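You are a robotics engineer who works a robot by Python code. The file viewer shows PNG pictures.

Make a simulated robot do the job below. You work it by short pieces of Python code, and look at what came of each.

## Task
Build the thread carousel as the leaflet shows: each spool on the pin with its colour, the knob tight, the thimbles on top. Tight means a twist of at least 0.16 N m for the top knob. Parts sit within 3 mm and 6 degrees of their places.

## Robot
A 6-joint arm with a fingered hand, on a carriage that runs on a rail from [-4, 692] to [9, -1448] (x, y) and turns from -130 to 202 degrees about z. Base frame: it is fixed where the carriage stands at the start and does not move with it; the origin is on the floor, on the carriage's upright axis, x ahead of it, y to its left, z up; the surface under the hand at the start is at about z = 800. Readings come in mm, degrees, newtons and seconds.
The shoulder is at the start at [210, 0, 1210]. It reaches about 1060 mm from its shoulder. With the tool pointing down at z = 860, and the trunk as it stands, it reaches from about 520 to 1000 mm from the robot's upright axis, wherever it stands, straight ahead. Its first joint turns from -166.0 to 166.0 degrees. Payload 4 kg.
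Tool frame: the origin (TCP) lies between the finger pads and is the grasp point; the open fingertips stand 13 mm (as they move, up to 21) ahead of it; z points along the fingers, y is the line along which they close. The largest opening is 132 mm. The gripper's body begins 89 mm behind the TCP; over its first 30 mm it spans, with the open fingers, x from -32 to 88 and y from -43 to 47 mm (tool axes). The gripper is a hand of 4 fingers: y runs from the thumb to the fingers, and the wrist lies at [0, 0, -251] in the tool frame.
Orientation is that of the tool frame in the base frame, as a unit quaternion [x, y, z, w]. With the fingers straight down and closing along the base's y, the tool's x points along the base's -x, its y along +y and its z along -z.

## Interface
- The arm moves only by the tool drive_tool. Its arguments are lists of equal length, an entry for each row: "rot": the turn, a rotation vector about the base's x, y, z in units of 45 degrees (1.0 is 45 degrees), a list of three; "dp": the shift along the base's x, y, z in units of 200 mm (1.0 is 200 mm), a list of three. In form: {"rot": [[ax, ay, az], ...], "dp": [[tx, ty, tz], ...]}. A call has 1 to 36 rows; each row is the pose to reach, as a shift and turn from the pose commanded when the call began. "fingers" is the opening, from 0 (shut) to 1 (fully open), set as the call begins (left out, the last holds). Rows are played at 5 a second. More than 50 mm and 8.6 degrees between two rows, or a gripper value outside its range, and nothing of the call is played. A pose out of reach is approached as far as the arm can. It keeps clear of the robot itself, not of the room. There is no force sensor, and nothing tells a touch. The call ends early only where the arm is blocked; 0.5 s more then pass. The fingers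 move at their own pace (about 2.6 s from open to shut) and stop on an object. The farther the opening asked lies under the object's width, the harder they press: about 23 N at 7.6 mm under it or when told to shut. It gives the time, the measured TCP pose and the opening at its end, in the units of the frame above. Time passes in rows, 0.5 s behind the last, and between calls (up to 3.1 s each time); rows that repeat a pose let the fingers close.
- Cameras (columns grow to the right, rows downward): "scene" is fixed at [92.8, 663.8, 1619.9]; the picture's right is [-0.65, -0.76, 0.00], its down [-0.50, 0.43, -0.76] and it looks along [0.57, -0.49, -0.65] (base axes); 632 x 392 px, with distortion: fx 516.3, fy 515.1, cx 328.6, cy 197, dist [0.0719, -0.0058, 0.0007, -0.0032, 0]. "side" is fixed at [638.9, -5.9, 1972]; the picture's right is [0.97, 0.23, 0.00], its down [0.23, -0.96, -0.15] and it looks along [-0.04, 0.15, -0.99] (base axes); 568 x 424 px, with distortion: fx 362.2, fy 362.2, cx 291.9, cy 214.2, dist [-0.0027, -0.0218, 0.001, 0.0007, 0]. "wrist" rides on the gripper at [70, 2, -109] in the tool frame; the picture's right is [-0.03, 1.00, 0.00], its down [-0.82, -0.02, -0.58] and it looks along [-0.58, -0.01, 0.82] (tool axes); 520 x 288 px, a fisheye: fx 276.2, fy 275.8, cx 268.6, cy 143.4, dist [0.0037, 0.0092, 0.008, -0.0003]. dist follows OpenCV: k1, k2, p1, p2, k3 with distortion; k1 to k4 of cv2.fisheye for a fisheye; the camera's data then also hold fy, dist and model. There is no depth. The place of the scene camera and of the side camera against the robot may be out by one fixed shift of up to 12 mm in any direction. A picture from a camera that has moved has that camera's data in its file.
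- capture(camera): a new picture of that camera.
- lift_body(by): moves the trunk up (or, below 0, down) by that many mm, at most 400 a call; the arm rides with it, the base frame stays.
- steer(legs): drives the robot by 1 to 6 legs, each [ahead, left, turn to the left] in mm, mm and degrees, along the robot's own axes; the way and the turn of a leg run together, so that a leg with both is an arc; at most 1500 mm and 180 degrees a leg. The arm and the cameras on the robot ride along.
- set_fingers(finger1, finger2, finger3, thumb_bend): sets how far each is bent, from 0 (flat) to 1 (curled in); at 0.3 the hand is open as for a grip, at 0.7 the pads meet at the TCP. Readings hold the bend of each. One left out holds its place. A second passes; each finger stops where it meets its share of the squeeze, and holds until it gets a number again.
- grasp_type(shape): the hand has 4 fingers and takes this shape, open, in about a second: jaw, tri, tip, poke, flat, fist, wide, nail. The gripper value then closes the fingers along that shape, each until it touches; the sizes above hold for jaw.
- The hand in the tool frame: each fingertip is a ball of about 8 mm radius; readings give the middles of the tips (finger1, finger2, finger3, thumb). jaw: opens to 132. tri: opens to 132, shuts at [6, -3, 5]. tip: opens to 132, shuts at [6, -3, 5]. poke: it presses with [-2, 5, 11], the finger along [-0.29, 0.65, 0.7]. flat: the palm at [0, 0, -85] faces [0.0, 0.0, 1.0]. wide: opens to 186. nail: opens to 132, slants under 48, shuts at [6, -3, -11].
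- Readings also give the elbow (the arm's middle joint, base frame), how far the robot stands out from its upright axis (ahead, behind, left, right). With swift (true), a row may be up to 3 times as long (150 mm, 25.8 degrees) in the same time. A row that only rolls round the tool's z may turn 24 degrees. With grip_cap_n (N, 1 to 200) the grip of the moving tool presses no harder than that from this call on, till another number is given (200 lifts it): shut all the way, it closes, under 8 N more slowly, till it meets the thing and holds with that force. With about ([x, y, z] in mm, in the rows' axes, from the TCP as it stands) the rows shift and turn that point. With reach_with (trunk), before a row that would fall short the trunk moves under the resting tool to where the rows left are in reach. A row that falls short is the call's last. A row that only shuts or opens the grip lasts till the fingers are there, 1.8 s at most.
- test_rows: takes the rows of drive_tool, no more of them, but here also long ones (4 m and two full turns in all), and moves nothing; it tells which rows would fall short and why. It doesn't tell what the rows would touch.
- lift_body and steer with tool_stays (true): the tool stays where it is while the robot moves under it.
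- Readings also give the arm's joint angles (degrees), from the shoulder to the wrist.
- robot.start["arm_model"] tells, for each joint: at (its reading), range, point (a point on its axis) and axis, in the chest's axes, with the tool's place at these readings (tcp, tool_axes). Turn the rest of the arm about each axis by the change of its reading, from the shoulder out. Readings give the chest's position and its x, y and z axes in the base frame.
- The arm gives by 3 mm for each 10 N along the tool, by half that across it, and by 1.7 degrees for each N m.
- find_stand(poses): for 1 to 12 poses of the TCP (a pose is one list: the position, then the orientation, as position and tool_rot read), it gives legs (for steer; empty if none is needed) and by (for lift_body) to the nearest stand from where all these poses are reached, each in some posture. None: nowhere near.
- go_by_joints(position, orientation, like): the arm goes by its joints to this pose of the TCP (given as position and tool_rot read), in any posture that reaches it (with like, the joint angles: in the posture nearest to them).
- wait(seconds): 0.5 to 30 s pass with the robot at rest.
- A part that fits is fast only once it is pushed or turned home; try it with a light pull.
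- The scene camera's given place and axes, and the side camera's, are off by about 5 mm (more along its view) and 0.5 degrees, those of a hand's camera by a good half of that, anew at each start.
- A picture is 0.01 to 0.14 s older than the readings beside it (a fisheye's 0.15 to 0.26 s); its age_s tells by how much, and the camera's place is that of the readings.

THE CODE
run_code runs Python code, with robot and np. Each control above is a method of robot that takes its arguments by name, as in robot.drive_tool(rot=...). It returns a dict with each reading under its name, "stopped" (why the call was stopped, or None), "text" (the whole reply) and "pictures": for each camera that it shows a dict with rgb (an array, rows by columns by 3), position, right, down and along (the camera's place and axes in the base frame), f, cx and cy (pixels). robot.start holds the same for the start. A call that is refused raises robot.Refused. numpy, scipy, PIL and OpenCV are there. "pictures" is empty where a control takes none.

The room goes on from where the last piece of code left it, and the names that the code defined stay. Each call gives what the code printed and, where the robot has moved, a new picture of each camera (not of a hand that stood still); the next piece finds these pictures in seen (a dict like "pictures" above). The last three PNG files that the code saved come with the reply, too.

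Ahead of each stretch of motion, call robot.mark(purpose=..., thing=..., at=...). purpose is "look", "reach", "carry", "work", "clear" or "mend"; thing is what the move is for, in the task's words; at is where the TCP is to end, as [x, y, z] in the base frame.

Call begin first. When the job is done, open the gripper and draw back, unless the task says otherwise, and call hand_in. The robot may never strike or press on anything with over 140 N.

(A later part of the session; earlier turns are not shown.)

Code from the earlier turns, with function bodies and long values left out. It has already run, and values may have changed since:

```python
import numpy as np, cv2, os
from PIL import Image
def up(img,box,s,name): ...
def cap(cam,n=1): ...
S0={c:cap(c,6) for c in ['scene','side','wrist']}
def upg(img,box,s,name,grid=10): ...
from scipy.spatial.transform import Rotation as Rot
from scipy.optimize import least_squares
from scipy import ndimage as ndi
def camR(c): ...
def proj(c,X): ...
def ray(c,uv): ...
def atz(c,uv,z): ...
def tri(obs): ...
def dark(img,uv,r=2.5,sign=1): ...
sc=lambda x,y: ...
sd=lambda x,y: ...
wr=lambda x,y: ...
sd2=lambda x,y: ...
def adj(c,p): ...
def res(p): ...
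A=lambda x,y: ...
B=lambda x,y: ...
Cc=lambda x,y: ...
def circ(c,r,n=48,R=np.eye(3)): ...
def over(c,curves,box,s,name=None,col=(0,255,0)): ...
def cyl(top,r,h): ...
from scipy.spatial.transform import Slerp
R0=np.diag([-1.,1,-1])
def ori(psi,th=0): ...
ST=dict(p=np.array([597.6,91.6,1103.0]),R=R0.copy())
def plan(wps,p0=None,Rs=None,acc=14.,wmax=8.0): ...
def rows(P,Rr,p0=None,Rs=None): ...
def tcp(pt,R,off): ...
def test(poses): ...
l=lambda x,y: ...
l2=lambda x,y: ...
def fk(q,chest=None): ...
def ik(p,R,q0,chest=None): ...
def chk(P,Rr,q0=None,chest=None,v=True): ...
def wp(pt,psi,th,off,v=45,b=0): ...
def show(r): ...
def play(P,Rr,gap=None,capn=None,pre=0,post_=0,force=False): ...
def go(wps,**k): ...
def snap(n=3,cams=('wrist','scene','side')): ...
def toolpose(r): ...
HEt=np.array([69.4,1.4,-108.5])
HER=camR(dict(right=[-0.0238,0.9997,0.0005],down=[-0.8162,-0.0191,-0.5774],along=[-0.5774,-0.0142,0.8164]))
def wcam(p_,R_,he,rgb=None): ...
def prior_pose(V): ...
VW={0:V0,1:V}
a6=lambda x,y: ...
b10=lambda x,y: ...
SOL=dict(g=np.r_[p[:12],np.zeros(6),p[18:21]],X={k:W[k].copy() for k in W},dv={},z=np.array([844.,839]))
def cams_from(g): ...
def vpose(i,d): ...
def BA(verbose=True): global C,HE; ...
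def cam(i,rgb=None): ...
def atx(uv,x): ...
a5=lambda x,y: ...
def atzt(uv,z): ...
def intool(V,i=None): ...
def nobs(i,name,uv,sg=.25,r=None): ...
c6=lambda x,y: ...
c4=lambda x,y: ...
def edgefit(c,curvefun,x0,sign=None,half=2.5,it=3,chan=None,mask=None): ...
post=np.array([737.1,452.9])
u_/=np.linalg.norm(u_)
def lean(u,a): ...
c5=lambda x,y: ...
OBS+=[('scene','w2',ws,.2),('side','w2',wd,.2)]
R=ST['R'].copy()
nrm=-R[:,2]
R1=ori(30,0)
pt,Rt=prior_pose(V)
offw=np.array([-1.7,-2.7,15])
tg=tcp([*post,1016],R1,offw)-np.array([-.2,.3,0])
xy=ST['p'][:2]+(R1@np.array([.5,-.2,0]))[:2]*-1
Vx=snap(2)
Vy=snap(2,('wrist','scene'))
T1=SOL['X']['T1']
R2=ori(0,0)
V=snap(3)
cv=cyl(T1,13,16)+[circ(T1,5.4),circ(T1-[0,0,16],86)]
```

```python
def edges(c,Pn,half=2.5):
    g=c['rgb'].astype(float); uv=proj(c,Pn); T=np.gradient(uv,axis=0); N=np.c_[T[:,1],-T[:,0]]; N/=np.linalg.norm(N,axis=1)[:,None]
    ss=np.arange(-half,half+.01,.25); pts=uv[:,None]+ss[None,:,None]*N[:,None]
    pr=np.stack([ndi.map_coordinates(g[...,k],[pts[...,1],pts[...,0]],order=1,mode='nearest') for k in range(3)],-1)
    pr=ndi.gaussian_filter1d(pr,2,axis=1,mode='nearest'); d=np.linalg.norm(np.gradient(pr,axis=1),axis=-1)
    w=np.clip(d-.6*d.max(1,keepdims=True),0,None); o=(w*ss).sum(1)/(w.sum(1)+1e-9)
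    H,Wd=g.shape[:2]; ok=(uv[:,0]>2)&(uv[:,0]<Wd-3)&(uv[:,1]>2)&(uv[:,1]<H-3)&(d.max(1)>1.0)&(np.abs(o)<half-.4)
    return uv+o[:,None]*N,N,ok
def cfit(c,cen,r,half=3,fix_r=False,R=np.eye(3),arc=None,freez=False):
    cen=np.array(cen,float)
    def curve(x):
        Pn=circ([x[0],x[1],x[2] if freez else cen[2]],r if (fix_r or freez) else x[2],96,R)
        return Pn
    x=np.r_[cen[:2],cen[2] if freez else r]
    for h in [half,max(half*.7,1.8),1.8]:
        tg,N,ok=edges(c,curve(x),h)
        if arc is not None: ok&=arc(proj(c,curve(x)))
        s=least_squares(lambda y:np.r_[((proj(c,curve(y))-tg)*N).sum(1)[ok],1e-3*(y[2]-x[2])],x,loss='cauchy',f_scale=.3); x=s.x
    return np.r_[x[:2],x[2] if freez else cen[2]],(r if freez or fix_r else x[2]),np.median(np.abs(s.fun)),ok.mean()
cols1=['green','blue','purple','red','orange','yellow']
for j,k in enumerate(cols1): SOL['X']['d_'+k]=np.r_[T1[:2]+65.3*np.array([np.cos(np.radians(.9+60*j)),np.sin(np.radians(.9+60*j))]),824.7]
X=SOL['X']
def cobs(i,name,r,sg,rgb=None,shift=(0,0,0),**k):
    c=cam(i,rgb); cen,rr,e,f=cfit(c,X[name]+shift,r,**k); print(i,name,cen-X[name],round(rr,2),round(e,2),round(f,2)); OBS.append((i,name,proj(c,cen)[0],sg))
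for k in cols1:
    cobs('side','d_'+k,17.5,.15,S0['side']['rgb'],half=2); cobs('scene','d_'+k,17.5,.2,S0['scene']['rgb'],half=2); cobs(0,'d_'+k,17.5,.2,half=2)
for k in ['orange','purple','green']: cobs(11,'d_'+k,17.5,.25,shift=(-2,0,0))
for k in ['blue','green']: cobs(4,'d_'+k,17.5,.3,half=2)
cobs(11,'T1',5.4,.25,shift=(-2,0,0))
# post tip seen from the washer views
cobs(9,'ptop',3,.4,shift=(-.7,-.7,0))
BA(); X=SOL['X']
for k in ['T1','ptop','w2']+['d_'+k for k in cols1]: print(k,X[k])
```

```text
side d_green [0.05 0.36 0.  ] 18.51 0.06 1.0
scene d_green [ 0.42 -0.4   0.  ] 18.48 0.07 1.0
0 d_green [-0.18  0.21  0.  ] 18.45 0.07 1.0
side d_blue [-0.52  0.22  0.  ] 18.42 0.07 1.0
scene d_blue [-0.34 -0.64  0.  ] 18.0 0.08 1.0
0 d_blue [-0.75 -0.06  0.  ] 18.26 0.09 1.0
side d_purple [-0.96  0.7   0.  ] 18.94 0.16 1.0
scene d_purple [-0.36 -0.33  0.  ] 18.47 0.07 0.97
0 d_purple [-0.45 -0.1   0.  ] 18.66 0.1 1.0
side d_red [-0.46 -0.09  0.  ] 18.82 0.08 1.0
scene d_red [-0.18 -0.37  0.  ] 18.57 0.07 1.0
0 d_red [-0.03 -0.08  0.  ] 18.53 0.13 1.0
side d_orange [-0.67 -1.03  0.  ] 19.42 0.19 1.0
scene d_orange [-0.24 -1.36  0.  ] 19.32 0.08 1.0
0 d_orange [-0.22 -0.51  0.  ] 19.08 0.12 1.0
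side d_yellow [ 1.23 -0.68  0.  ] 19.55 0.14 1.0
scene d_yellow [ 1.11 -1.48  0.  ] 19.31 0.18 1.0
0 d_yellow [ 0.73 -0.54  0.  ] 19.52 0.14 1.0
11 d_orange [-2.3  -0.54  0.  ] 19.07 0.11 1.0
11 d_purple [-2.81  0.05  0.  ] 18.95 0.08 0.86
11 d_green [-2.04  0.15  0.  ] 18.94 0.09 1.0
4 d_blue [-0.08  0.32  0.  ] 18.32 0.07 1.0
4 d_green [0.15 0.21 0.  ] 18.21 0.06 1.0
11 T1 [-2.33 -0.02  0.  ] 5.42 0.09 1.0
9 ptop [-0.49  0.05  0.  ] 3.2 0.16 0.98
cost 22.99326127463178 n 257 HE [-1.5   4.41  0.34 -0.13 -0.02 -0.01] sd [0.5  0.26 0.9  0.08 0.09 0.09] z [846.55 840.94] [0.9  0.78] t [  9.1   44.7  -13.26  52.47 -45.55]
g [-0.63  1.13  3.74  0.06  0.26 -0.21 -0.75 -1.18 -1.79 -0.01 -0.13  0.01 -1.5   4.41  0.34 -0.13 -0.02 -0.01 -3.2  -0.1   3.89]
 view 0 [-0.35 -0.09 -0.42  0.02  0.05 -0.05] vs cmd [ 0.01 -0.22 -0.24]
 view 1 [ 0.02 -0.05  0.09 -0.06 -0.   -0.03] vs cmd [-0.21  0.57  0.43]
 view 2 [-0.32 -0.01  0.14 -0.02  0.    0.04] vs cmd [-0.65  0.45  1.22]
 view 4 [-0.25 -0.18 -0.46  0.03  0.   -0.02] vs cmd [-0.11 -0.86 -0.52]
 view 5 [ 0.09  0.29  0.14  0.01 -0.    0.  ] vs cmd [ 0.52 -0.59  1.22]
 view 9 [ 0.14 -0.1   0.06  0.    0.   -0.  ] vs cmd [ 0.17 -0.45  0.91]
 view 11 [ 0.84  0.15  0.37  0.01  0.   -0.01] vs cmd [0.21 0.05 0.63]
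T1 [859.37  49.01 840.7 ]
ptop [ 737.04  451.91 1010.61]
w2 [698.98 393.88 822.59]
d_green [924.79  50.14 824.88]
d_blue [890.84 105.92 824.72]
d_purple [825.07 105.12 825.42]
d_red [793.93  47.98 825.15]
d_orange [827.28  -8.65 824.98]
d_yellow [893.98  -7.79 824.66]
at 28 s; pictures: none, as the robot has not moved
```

```python
def dcmd(i): return vpose(i,SOL['dv'].get(i,np.zeros(6)))[0]-VW[i]['cmd'][0]
T1=X['T1']; g=T1+[0,0,-.6]-dcmd(11)
robot.mark(purpose='reach',thing='large tier',at=g.round().tolist())
go([(g+[0,0,8],R2,20,0),(g,R2,6,0)],gap=24)
Va=snap(2,('wrist',))
play([ST['p']]*3,[R2]*3,gap=0,capn=3)
Vb=snap(2,('wrist',))
def strip(Vs,box=(150,40,370,200),s=3,name='a.png',horiz=False):
    x0,y0,x1,y1=box; L=[cv2.resize(v['wrist']['rgb'][y0:y1,x0:x1],None,fx=s,fy=s,interpolation=cv2.INTER_CUBIC) for v in Vs]
    Image.fromarray((np.hstack if horiz else np.vstack)(L)).save(name)
strip([Va,Vb],s=4)
```

```text
n 4 ok min [ -4.  60.  81.   0.  36. -86.] max [ -4.  63.  82.   0.  38. -86.] step [0. 2. 0. 0. 1. 0.] end [ -4.  63.  81.   0.  36. -86.]
t 29.6 stop None pos [858.6, 48.7, 840.5] cmd [859.2  49.  839.5] rot [0.0, 1.0, 0.0, 0.001] gap 24.8 q [-4.2, 62.5, 0.0, 81.0, 0.0, 36.4, -85.7] chest [210.9, -0.6, 1211.2]
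  tips [[18.4, 19.6, 4.6], [-17.7, 20.1, 5.2], [-18.6, -19.6, 4.6], [19.4, -20.3, 5.1]] bend [0.63, 0.63, 0.63, 0.62]
n 3 ok min [ -4.  63.  81.   0.  36. -86.] max [ -4.  63.  81.   0.  36. -86.] step [0. 0. 0. 0. 0. 0.] end [ -4.  63.  81.   0.  36. -86.]
t 31.5 stop None pos [858.5, 48.8, 840.5] cmd [859.2  49.  839.5] rot [0.0, 1.0, 0.0, 0.001] gap 0.0 q [-4.3, 62.5, 0.0, 81.0, 0.0, 36.4, -85.7] chest [210.9, -0.6, 1211.2]
  tips [[18.3, 9.7, 5.7], [-17.7, 6.3, 4.8], [-18.1, -5.7, 5.6], [19.3, -4.0, 5.6]] bend [0.7, 0.7, 0.71, 0.7]
at 32 s; pictures: scene, wrist, side, a.png
```

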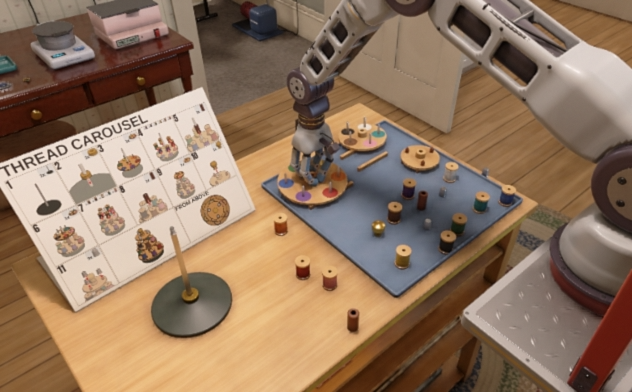

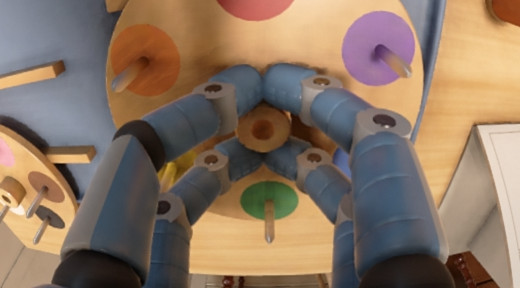

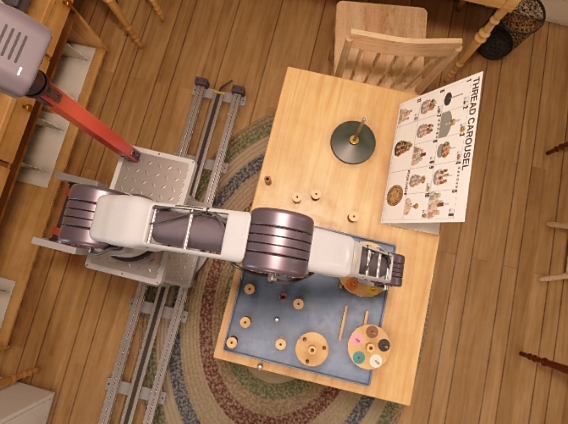

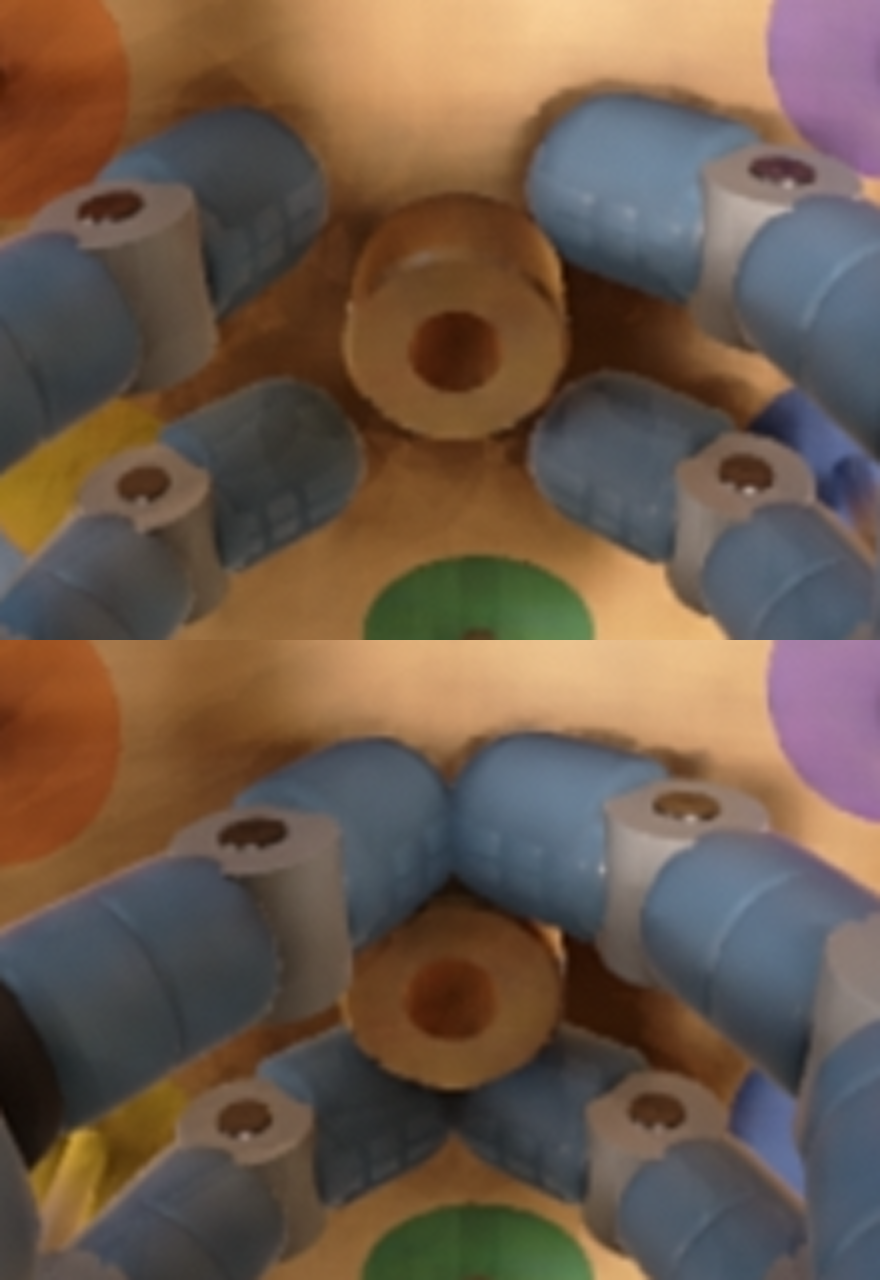

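```python
robot.mark(purpose='carry',thing='large tier',at=[737,452,935])
go([(g+[0,0,30],R2,12,0)])
Vc=snap(3)
cT=wcam(np.zeros(3),np.eye(3),HE)
def tier_pose(V,x0,discs,rp=65.5,ang0=0.9,n=6,rd=19,hub=12.6):
    """tier pose in the tool frame from colour discs and hub hole. x: xyz of hub top, rotvec(deg)"""
    c=dict(wcam(np.zeros(3),np.eye(3),HE),rgb=V['wrist']['rgb'])
    def curves(x):
        Rr=Rot.from_rotvec(np.radians(x[3:])).as_matrix()@R0; o=x[:3]
        L=[circ(o,5.42,48,Rr)]
        for j in discs:
            a=np.radians(ang0+360/n*j); L.append(circ(o+Rr@[rp*np.cos(a),rp*np.sin(a),-16],rd,72,Rr))
        return L
    x=np.array(x0,float)
    for h in [4,2.5,1.8]:
        E=[edges(c,cu,h) for cu in curves(x)]
        s=least_squares(lambda y:np.concatenate([((proj(c,cu)-tg)*N).sum(1)[ok] for cu,(tg,N,ok) in zip(curves(y),E)]),x,loss='cauchy',f_scale=.3); x=s.x
    return x,np.median(np.abs(s.fun)),c,curves(x)
for v in (Va,Vb,Vc):
    x,e,c,cu=tier_pose(v,[0,1,-.5,0,0,0],[0,2,3,4]); print(x,e)
over(c,cu,(80,0,440,288),4,'a.png')
```

```text
n 3 ok min [ -4.  60.  81.   0.  37. -86.] max [ -4.  62.  82.   0.  38. -86.] step [0. 1. 0. 0. 1. 0.] end [ -4.  60.  82.   0.  38. -86.]
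t 32.5 stop None pos [858.0, 47.9, 869.3] cmd [859.2  49.  869.5] rot [0.0, 1.0, 0.0, 0.001] gap 0.0 q [-4.3, 59.4, 0.0, 82.2, -0.1, 38.2, -85.7] chest [210.9, -0.6, 1211.2]
  tips [[18.1, 7.5, 5.2], [-17.7, 6.3, 4.8], [-18.1, -5.7, 5.6], [19.3, -4.0, 5.6]] bend [0.7, 0.7, 0.71, 0.7]
[ 0.27  2.07  0.07  0.04  0.08 -0.18] 0.12566463247419615
[ 0.45  1.69 -1.93  0.08  0.06 -0.35] 0.1074058687866038
[-0.31  0.91 -1.22  1.2   0.13 -0.5 ] 0.4719567599363776
at 33 s; pictures: scene, wrist, side, a.png
```

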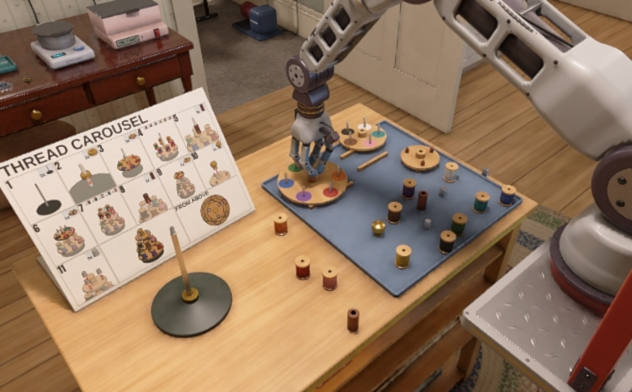

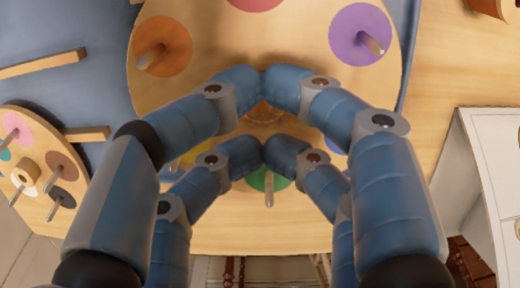

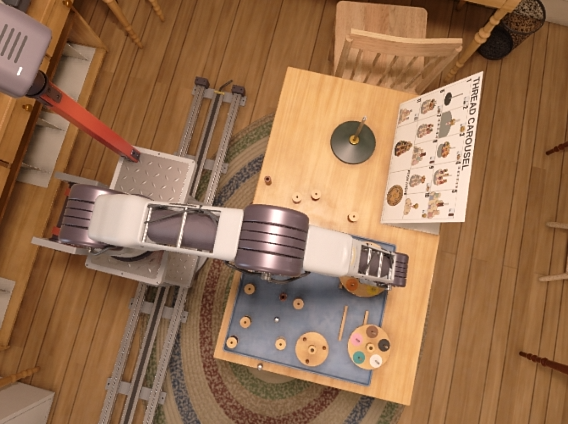

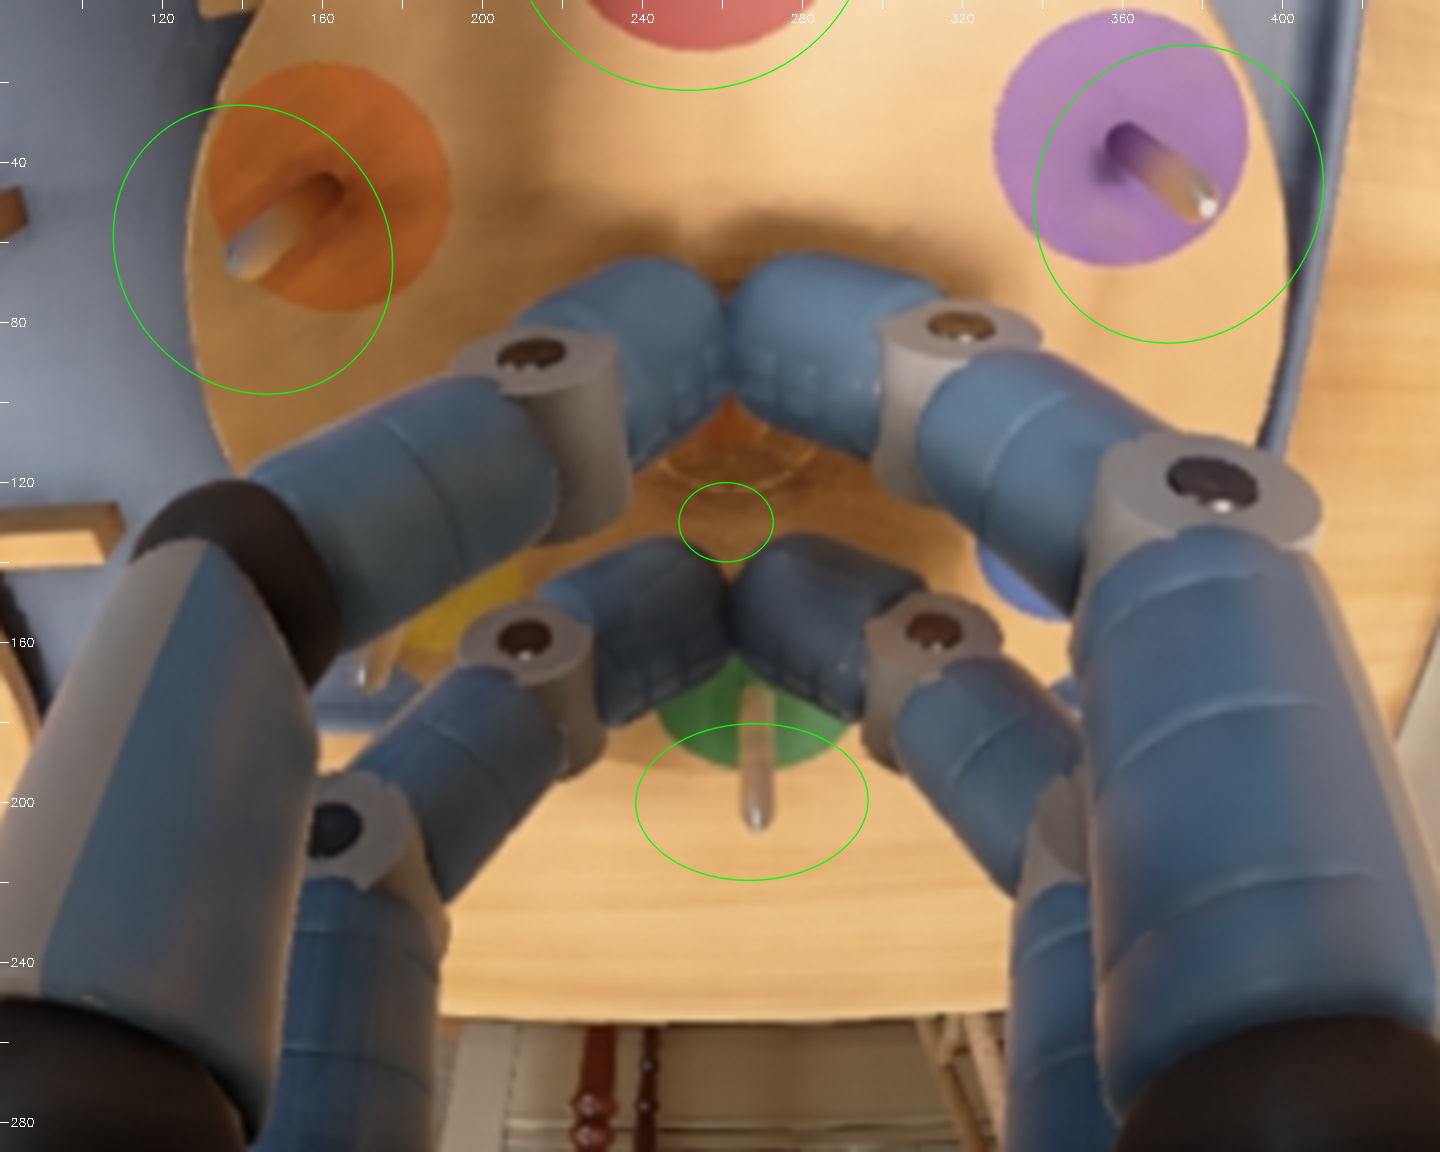

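```python
a=Va['wrist']['rgb'].astype(float).mean(2); b=Vb['wrist']['rgb'].astype(float).mean(2)
for nm,(x0,y0,x1,y1) in dict(T2=(0,130,60,240),dowel=(0,50,80,95),leaf=(460,120,520,260),orange=(110,20,180,80),purple=(345,10,415,70),green=(240,190,300,250)).items():
    wm=np.eye(2,3,dtype=np.float32); cc,wm=cv2.findTransformECC(a[y0:y1,x0:x1].astype(np.float32),b[y0:y1,x0:x1].astype(np.float32),wm,cv2.MOTION_TRANSLATION); print(nm,round(cc,3),wm[:,2])
x,e,c,cu=tier_pose(Vc,[0,1.7,29.5,0,0,0],[0,2,3,4]); print(x,e)
strip([Va,Vb],box=(0,0,520,288),s=2,name='a.png')
```

```text
T2 0.971 [-1.41  1.55]
dowel 0.989 [-2.17  1.04]
leaf 0.968 [1.38 1.1 ]
orange 0.969 [-2.65  1.  ]
purple 0.993 [0.64 0.04]
green 0.994 [-0.19  1.9 ]
[ 0.34  1.17 25.45  0.21  0.16 -0.91] 0.12251506423187863
at 33 s; pictures: a.png
```

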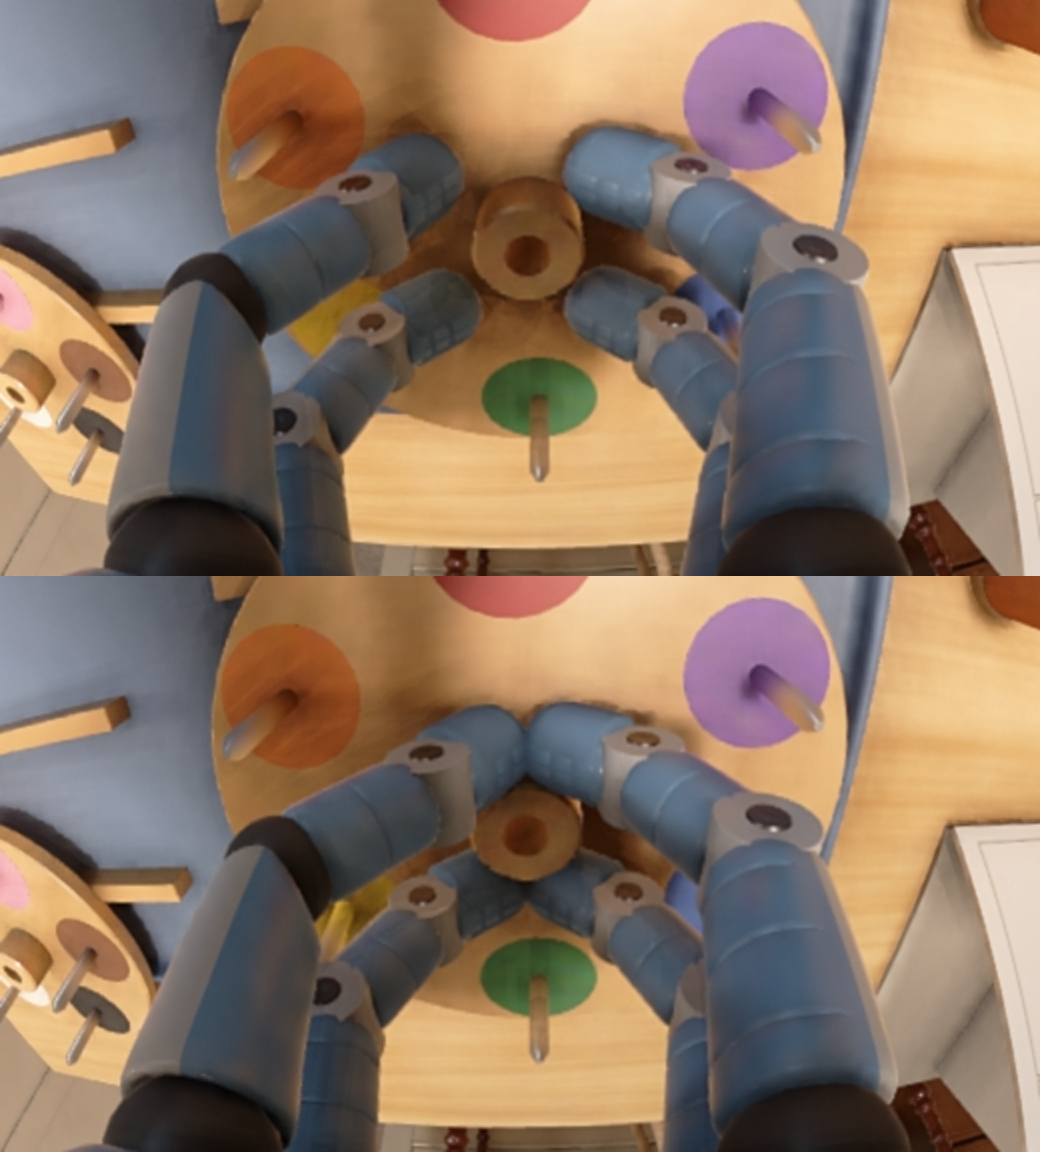

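```python
print(seen.keys(), seen['wrist']['age_s'], seen['wrist']['position'], Vc['wrist']['age_s'],Vc['wrist']['position'])
print(tier_pose({'wrist':seen['wrist']},[0,1.2,27,0,0,-.9],[0,2,3,4])[:2])
for i in range(3):
    r=robot.capture(camera='wrist'); pw=r['pictures']['wrist']; print({k:v for k,v in r.items() if k!='pictures'},pw['age_s'],pw['position'],tier_pose({'wrist':pw},[0,1.2,27,0,0,-.9],[0,2,3,4])[:2])
pw=ST['r']['pictures']['wrist']; print(pw['age_s'],pw['position'],tier_pose({'wrist':pw},[0,1.2,26,0,0,-.9],[0,2,3,4])[:2])
print(plan([(ST['p']+[0,0,30],R2,12,0)])[0][:,2]-ST['p'][2])
```

```text
dict_keys(['scene', 'wrist', 'side']) 0.191 [790.2  49.8 980.1] 0.191 [790.2  49.8 980.1]
(array([ 0.34,  1.2 , 25.47,  0.25,  0.17, -0.9 ]), np.float64(0.13189946835933425))
{'stopped': None, 'text': 'taken', 'taken': ''} 0.191 [790.2  49.8 980.1] (array([ 0.33,  1.21, 25.45,  0.25,  0.17, -0.91]), np.float64(0.12996317679905364))
{'stopped': None, 'text': 'taken', 'taken': ''} 0.191 [790.2  49.8 980.1] (array([ 0.34,  1.21, 25.46,  0.25,  0.15, -0.9 ]), np.float64(0.11841746379337685))
{'stopped': None, 'text': 'taken', 'taken': ''} 0.191 [790.2  49.8 980.1] (array([ 0.34,  1.18, 25.44,  0.22,  0.17, -0.91]), np.float64(0.11875242951125155))
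Traceback (most recent call last):
  File "code29", line 6, in <module>
    pw=ST['r']['pictures']['wrist']; print(pw['age_s'],pw['position'],tier_pose({'wrist':pw},[0,1.2,26,0,0,-.9],[0,2,3,4])[:2])
       ~~~~~~~~~~~~~~~~~~~^^^^^^^^^
KeyError: 'wrist'
at 33 s; pictures: none, as the robot has not moved
```

```python
# last-row steps of the moves that ended in each view (direction * length)
def un(v): v=np.array(v,float); return v/np.linalg.norm(v)
n8=lean(u_,8)[:,2]
STEP={0:np.zeros(3),1:un(ori(-45,40)[:,2]*60-[0,0,20])*8.5,2:ori(-65,40)[:,2]*1.0,4:un([87,81,-9])*8.5,5:-n8*8.5,9:np.array([0,0,-5.]),11:un([20,-90,-114])*8.5}
def prior_pose(V,lam=.33):
    Rw=camR(V['wrist']).T@HER; pw=V['wrist']['position']-Rw@HEt
    pr,Rr=toolpose(V['r']); pc,Rc=V['cmd']; st=V.get('step',np.zeros(3))
    if V.get('blocked'): return (pw+pr)/2,Rot.from_matrix(np.array([Rw,Rr,Rc])).mean().as_matrix()
    return (.2*pw+.2*pr+.6*pc)-lam*st, Rot.from_matrix(np.array([Rw,Rr,Rc])).mean().as_matrix()
for i,s_ in STEP.items(): VW[i]['step']=s_
VW[2]['blocked']=True
VW[12]=Vb; VW[13]=Vc; Vc['step']=np.array([0,0,8.]); VW[14]=Va; Va['step']=np.array([0,0,-5.5])
X=SOL['X']
for i in VW: VW[i].pop('prior',None)
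SOL['dv']={}
for k in ['orange','purple','green']: cobs(14,'d_'+k,19,.25,half=5)
cobs(14,'T1',5.4,.25,half=5)
for lam in [0,.2,.33,.45]:
    for i in VW: VW[i]['prior']=prior_pose(VW[i],lam)
    print(lam); BA(False)
```

```text
14 d_orange [1.31 0.41 0.  ] 20.43 0.51 0.81
14 d_purple [0.25 1.88 0.  ] 19.05 0.1 0.99
14 d_green [0.8  1.73 0.  ] 19.1 0.09 1.0
14 T1 [0.42 1.62 0.  ] 5.49 0.14 1.0
0
cost 35.06062926163638 n 271 HE [-1.55  4.25 -0.27 -0.18 -0.01 -0.06] sd [0.48 0.26 0.89 0.08 0.09 0.08] z [846.96 841.4 ] [0.89 0.77] t [  9.09  44.68 -13.89  52.47 -46.19]
  big 14 d_orange [ 0.16 -0.64]
0.2
cost 31.04791477977401 n 271 HE [-1.23  4.24  0.89 -0.23 -0.02 -0.04] sd [0.47 0.25 0.89 0.08 0.09 0.08] z [846.48 841.27] [0.89 0.77] t [  9.39  44.68 -12.74  52.35 -45.01]
  big 14 d_orange [ 0.16 -0.65]
0.33
cost 34.021215281709246 n 271 HE [-1.03  4.24  1.65 -0.25 -0.02 -0.03] sd [0.47 0.25 0.91 0.08 0.09 0.08] z [846.22 841.24] [0.92 0.79] t [  9.59  44.67 -12.    52.27 -44.26]
  big 14 d_orange [ 0.16 -0.65]
0.45
cost 40.28180925266323 n 271 HE [-0.83  4.25  2.35 -0.27 -0.03 -0.02] sd [0.48 0.26 0.94 0.09 0.09 0.08] z [846.03 841.23] [0.95 0.83] t [  9.79  44.65 -11.33  52.19 -43.58]
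  big 14 d_orange [ 0.16 -0.65]
at 33 s; pictures: none, as the robot has not moved
```

```python
OBS=[o for o in OBS if not(o[0]==14 and o[1]=='d_orange')]
_pp=prior_pose
def prior_pose(V,lam=.25): return _pp(V,lam)
for i in VW: VW[i]['prior']=prior_pose(VW[i])
BA(False); X=SOL['X']; print(X['T1'],X['ptop'])
_plan=plan
def go(wps,settle=True,**k):
    P,Rr=plan(wps)
    if settle:  # split the last step so the hand eases in
        p_prev=P[-2] if len(P)>1 else ST['p']; R_prev=Rr[-2] if len(P)>1 else ST['R']
        Rm=Slerp([0,1],Rot.from_matrix(np.array([R_prev,Rr[-1]])))([.93])[0].as_matrix()
        P=np.vstack([P[:-1],p_prev+(P[-1]-p_prev)*.93,P[-1]]); Rr=np.array(list(Rr[:-1])+[Rm,Rr[-1]])
    return play(P,Rr,**k)
hub=np.array([858.9,50.2,841.3]); off=np.array([18,0,5.])
R=ori(-30,40); g=tcp(hub+[0,0,-5],R,off)
robot.mark(purpose='mend',thing='large tier',at=g.round().tolist())
go([(g-R[:,2]*22+[0,0,14],R,40,14),(g,R,12,0)],gap=42)
V=snap(4); VW[15]=V
def tier_pose_w(i,x0,discs,**k):
    V=VW[i]; pt,Rt=vpose(i,np.zeros(6))
    o=Rt.T@(np.array(x0[:3])-pt); rv=np.degrees(Rot.from_matrix(Rt.T@Rot.from_rotvec(np.radians(x0[3:])).as_matrix()@R0.T).as_rotvec())
    return tier_pose(V,np.r_[o,rv],discs,**k)
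def tier_report(x,Rt):
    Rr=Rt@Rot.from_rotvec(np.radians(x[3:])).as_matrix()@R0
    return dict(tool=x[:3].round(2),rel_pinch_world=(Rt@(x[:3]-off)).round(2),rv=np.degrees(Rot.from_matrix(Rr).as_rotvec()).round(2))
x,e,c,cu=tier_pose_w(15,[*hub,0,0,.8],[0,5,1]); print(e,tier_report(x,R))
over(c,cu+[off[None],(off+[0,29,0])[None],(off-[0,29,0])[None]],(60,0,460,220),4,'a.png')
upg(V['scene']['rgb'],(250,110,370,230),9,'b.png'); upg(V['side']['rgb'],(320,220,410,310),11,'c.png')
```

```text
cost 22.82759393262011 n 269 HE [-1.22  4.25  1.22 -0.22 -0.01 -0.04] sd [0.47 0.25 0.89 0.08 0.09 0.08] z [846.4 841.3] [0.9  0.77] t [  9.46  44.65 -12.45  52.31 -44.7 ]
[858.65  50.32 840.95] [ 735.77  451.77 1010.99]
n 13 ok min [ -14.   53.   83. -117.   14.  -84.] max [ -5.  59. 107.  -1.  36.  66.] step [ 2.  2.  5. 32.  7. 37.] end [ -14.   59.  104. -117.   30.   66.]
t 35.5 stop None pos [868.1, 44.6, 851.9] cmd [868.1  44.9 851.7] rot [0.242, 0.908, -0.086, 0.331] gap 41.9 q [-13.6, 59.3, 0.0, 104.0, -117.4, 29.7, 66.9] chest [210.8, -0.6, 1211.3]
  tips [[18.5, 29.2, 5.6], [-18.1, 28.9, 5.1], [-17.6, -29.2, 6.4], [18.9, -29.0, 4.8]] bend [0.57, 0.58, 0.57, 0.57]
0.1387980251311405 {'tool': array([14.44, -1.06,  3.09]), 'rel_pinch_world': array([ 0.76, -1.67,  3.75]), 'rv': array([-0.18,  0.15,  0.9 ])}
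at 36 s; pictures: scene, wrist, side, a.png, b.png, c.png
```

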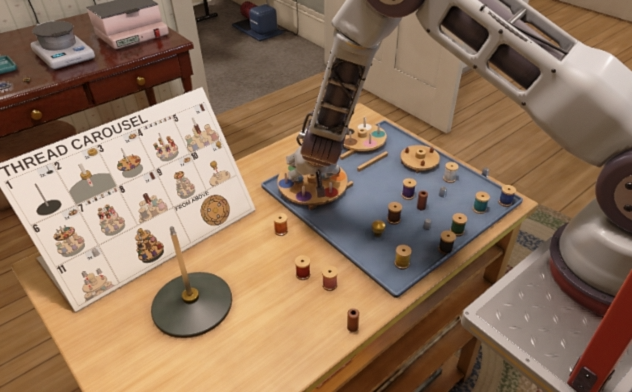

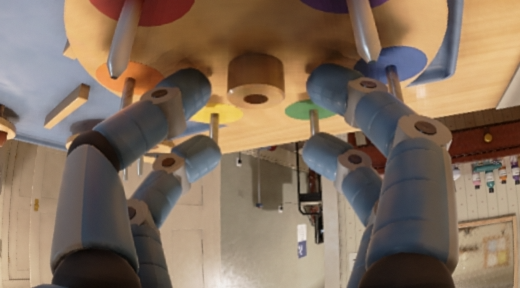

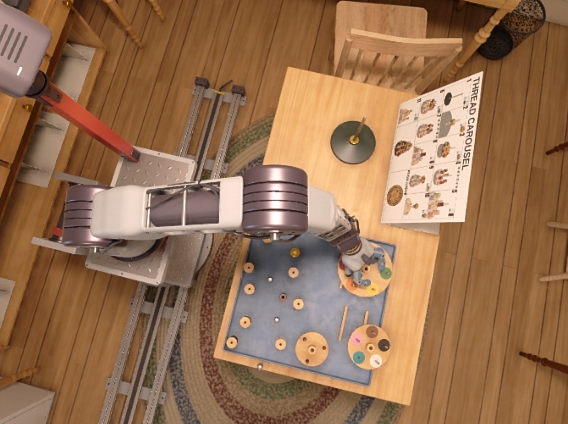

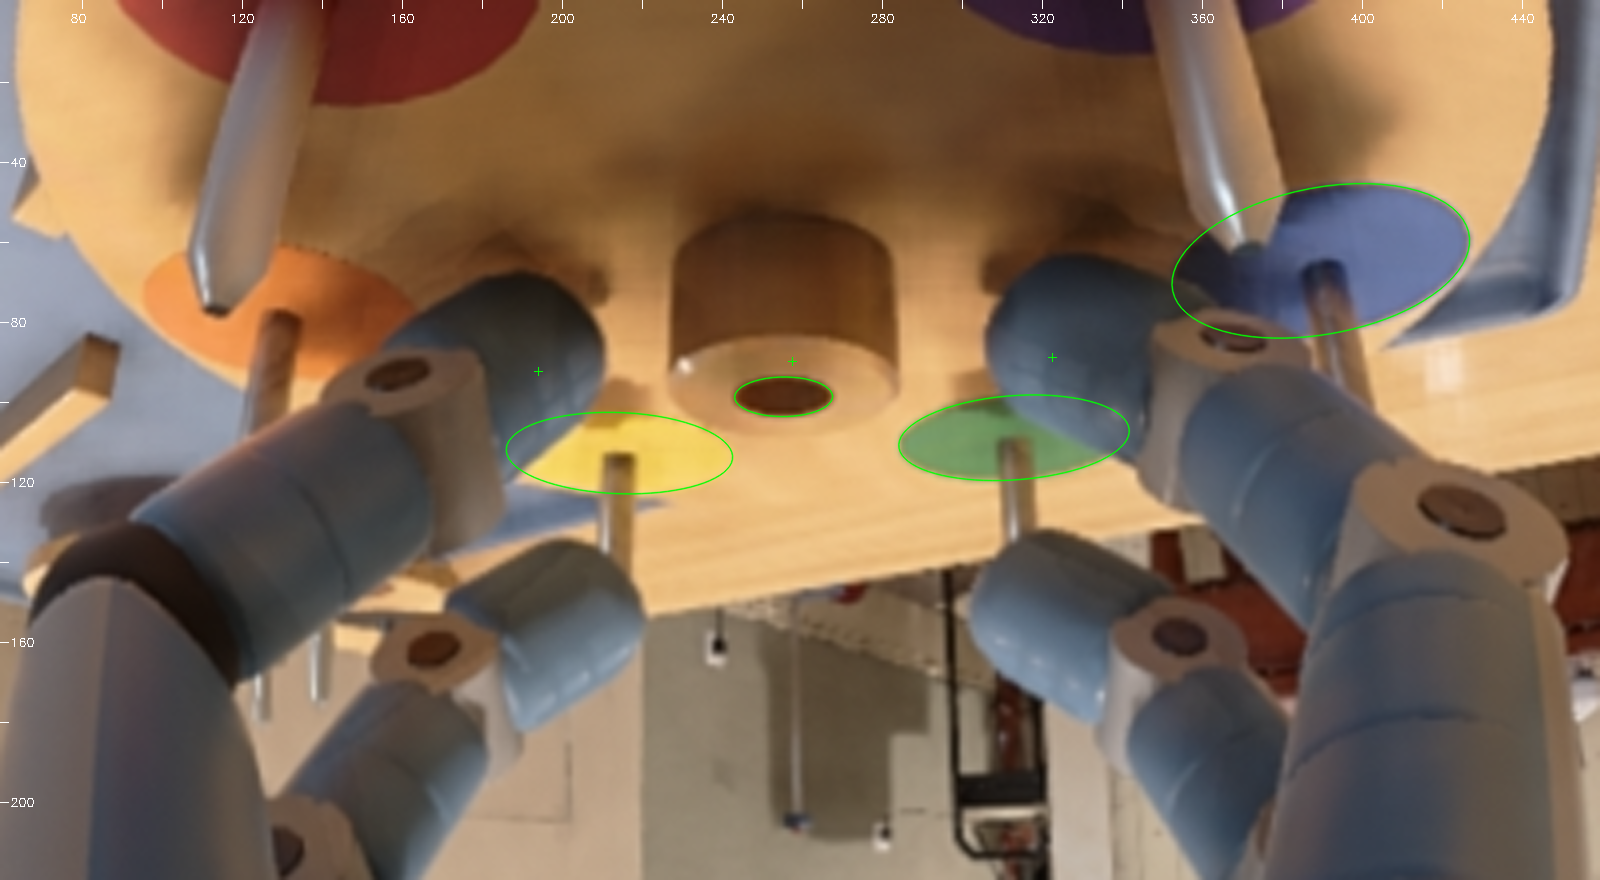

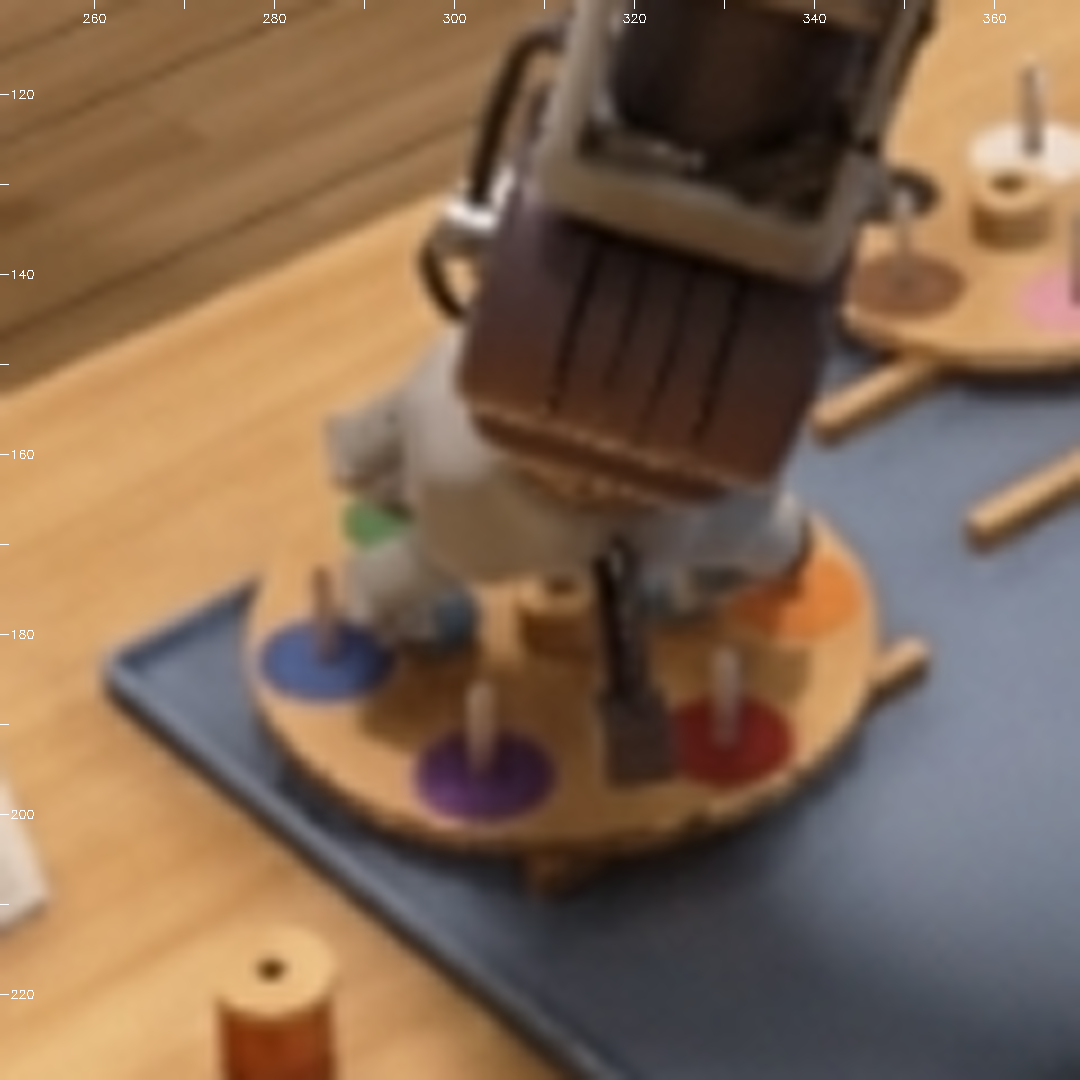

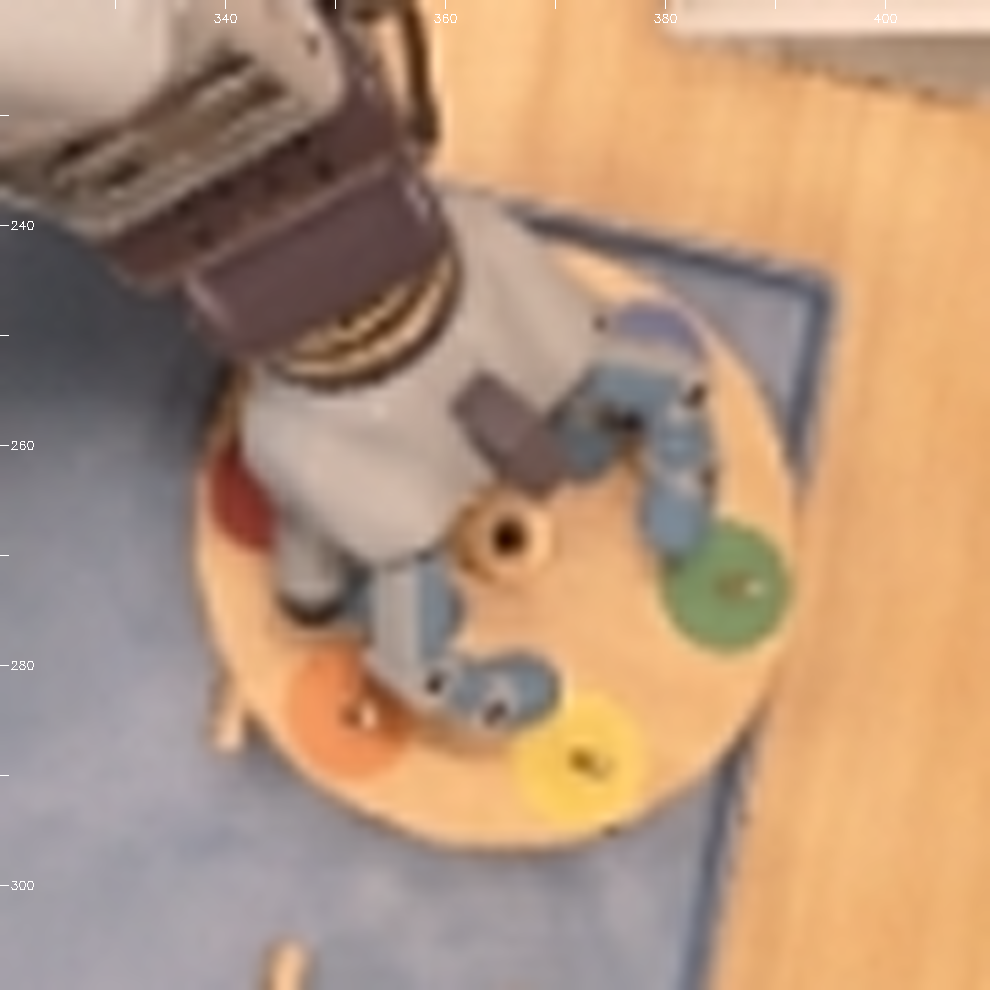

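```python
g=ST['p']+[0.76,-1.67,-2.8]
go([(g,R,4,0)],settle=False)
play([g]*3,[R]*3,gap=18,capn=200)
Vs=[]
def look_tier(x0,discs,**k):
    V=snap(3,('wrist',)); x,e,c,cu=tier_pose(V,x0,discs,**k); print('   fit',round(e,2),tier_report(x,ST['R'])); Vs.append(V); return x,c,cu
x0=x.copy(); x0[:3]+=R.T@np.array([-.76,1.67,2.8])
x,c,cu=look_tier(x0,[0,5,1])
robot.mark(purpose='carry',thing='large tier',at=tcp([736,452,850],ori(-45,40),off).round().tolist())
go([(g+[0,0,10],R,5,0)])
x,c,cu=look_tier(x,[0,5,1])
r=robot.wait(seconds=2); ST['r']=r; show(r)
x,c,cu=look_tier(x,[0,5,1])
strip(Vs,box=(130,20,400,150),s=4); over(c,cu,(60,0,460,220),3,'b.png')
```

```text
n 1 ok min [ -13.   60.  104. -117.   30.   66.] max [ -13.   60.  104. -117.   30.   66.] step [0. 0. 0. 0. 0. 0.] end [ -13.   60.  104. -117.   30.   66.]
t 36.2 stop None pos [867.6, 43.9, 852.2] cmd [868.8  43.2 848.9] rot [0.243, 0.908, -0.085, 0.331] gap 41.5 q [-13.4, 59.3, 0.0, 103.8, -117.4, 29.4, 66.7] chest [210.6, -0.5, 1211.3]
  tips [[18.5, 29.2, 5.6], [-18.1, 28.9, 5.1], [-17.6, -29.2, 6.4], [18.2, -28.0, 5.1]] bend [0.57, 0.58, 0.57, 0.58]
n 3 ok min [ -13.   60.  104. -117.   30.   66.] max [ -13.   60.  104. -117.   30.   66.] step [0. 0. 0. 0. 0. 0.] end [ -13.   60.  104. -117.   30.   66.]
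t 37.4 stop None pos [868.6, 43.1, 852.4] cmd [868.8  43.2 848.9] rot [0.243, 0.908, -0.085, 0.331] gap 20.4 q [-13.4, 59.3, 0.0, 103.7, -117.4, 29.5, 66.7] chest [210.7, -0.6, 1211.3]
  tips [[18.2, 22.5, 5.9], [-18.3, 16.5, 5.3], [-18.2, -17.4, 5.0], [18.3, -18.7, 6.3]] bend [0.62, 0.65, 0.65, 0.64]
   fit 0.44 {'tool': array([14.85, -0.67, -2.58]), 'rel_pinch_world': array([-2.47,  0.65,  7.83]), 'rv': array([-0.67,  2.63,  1.74])}
n 4 ok min [ -13.   58.  104. -117.   29.   65.] max [ -13.   59.  104. -116.   30.   66.] step [0. 0. 0. 1. 0. 1.] end [ -13.   58.  104. -116.   29.   65.]
t 38.7 stop None pos [868.3, 43.3, 858.2] cmd [868.8  43.2 858.9] rot [0.242, 0.908, -0.087, 0.329] gap 17.8 q [-13.4, 58.4, 0.0, 104.2, -116.2, 29.4, 65.3] chest [210.9, -0.6, 1211.2]
  tips [[18.7, 19.5, 5.5], [-17.7, 13.7, 5.2], [-17.3, -14.1, 4.6], [18.8, -17.0, 6.3]] bend [0.62, 0.66, 0.67, 0.65]
   fit 0.42 {'tool': array([11.82,  1.21,  2.08]), 'rel_pinch_world': array([ 3.08, -0.38,  6.21]), 'rv': array([-1.16,  3.1 ,  1.14])}
t 40.7 stop None pos [868.3, 43.2, 858.1] cmd [868.8  43.2 858.9] rot [0.242, 0.908, -0.087, 0.329] gap 17.6 q [-13.4, 58.4, 0.0, 104.2, -116.1, 29.3, 65.3] chest [210.9, -0.6, 1211.2]
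  tips [[18.4, 20.1, 5.1], [-17.7, 13.7, 5.2], [-17.8, -12.6, 5.1], [18.3, -17.8, 5.7]] bend [0.63, 0.66, 0.67, 0.65]
   fit 0.41 {'tool': array([10.8 ,  1.3 ,  3.05]), 'rel_pinch_world': array([ 4.34, -1.01,  6.12]), 'rv': array([-1.59,  3.06,  1.01])}
at 41 s; pictures: scene, wrist, side, a.png, b.png
```

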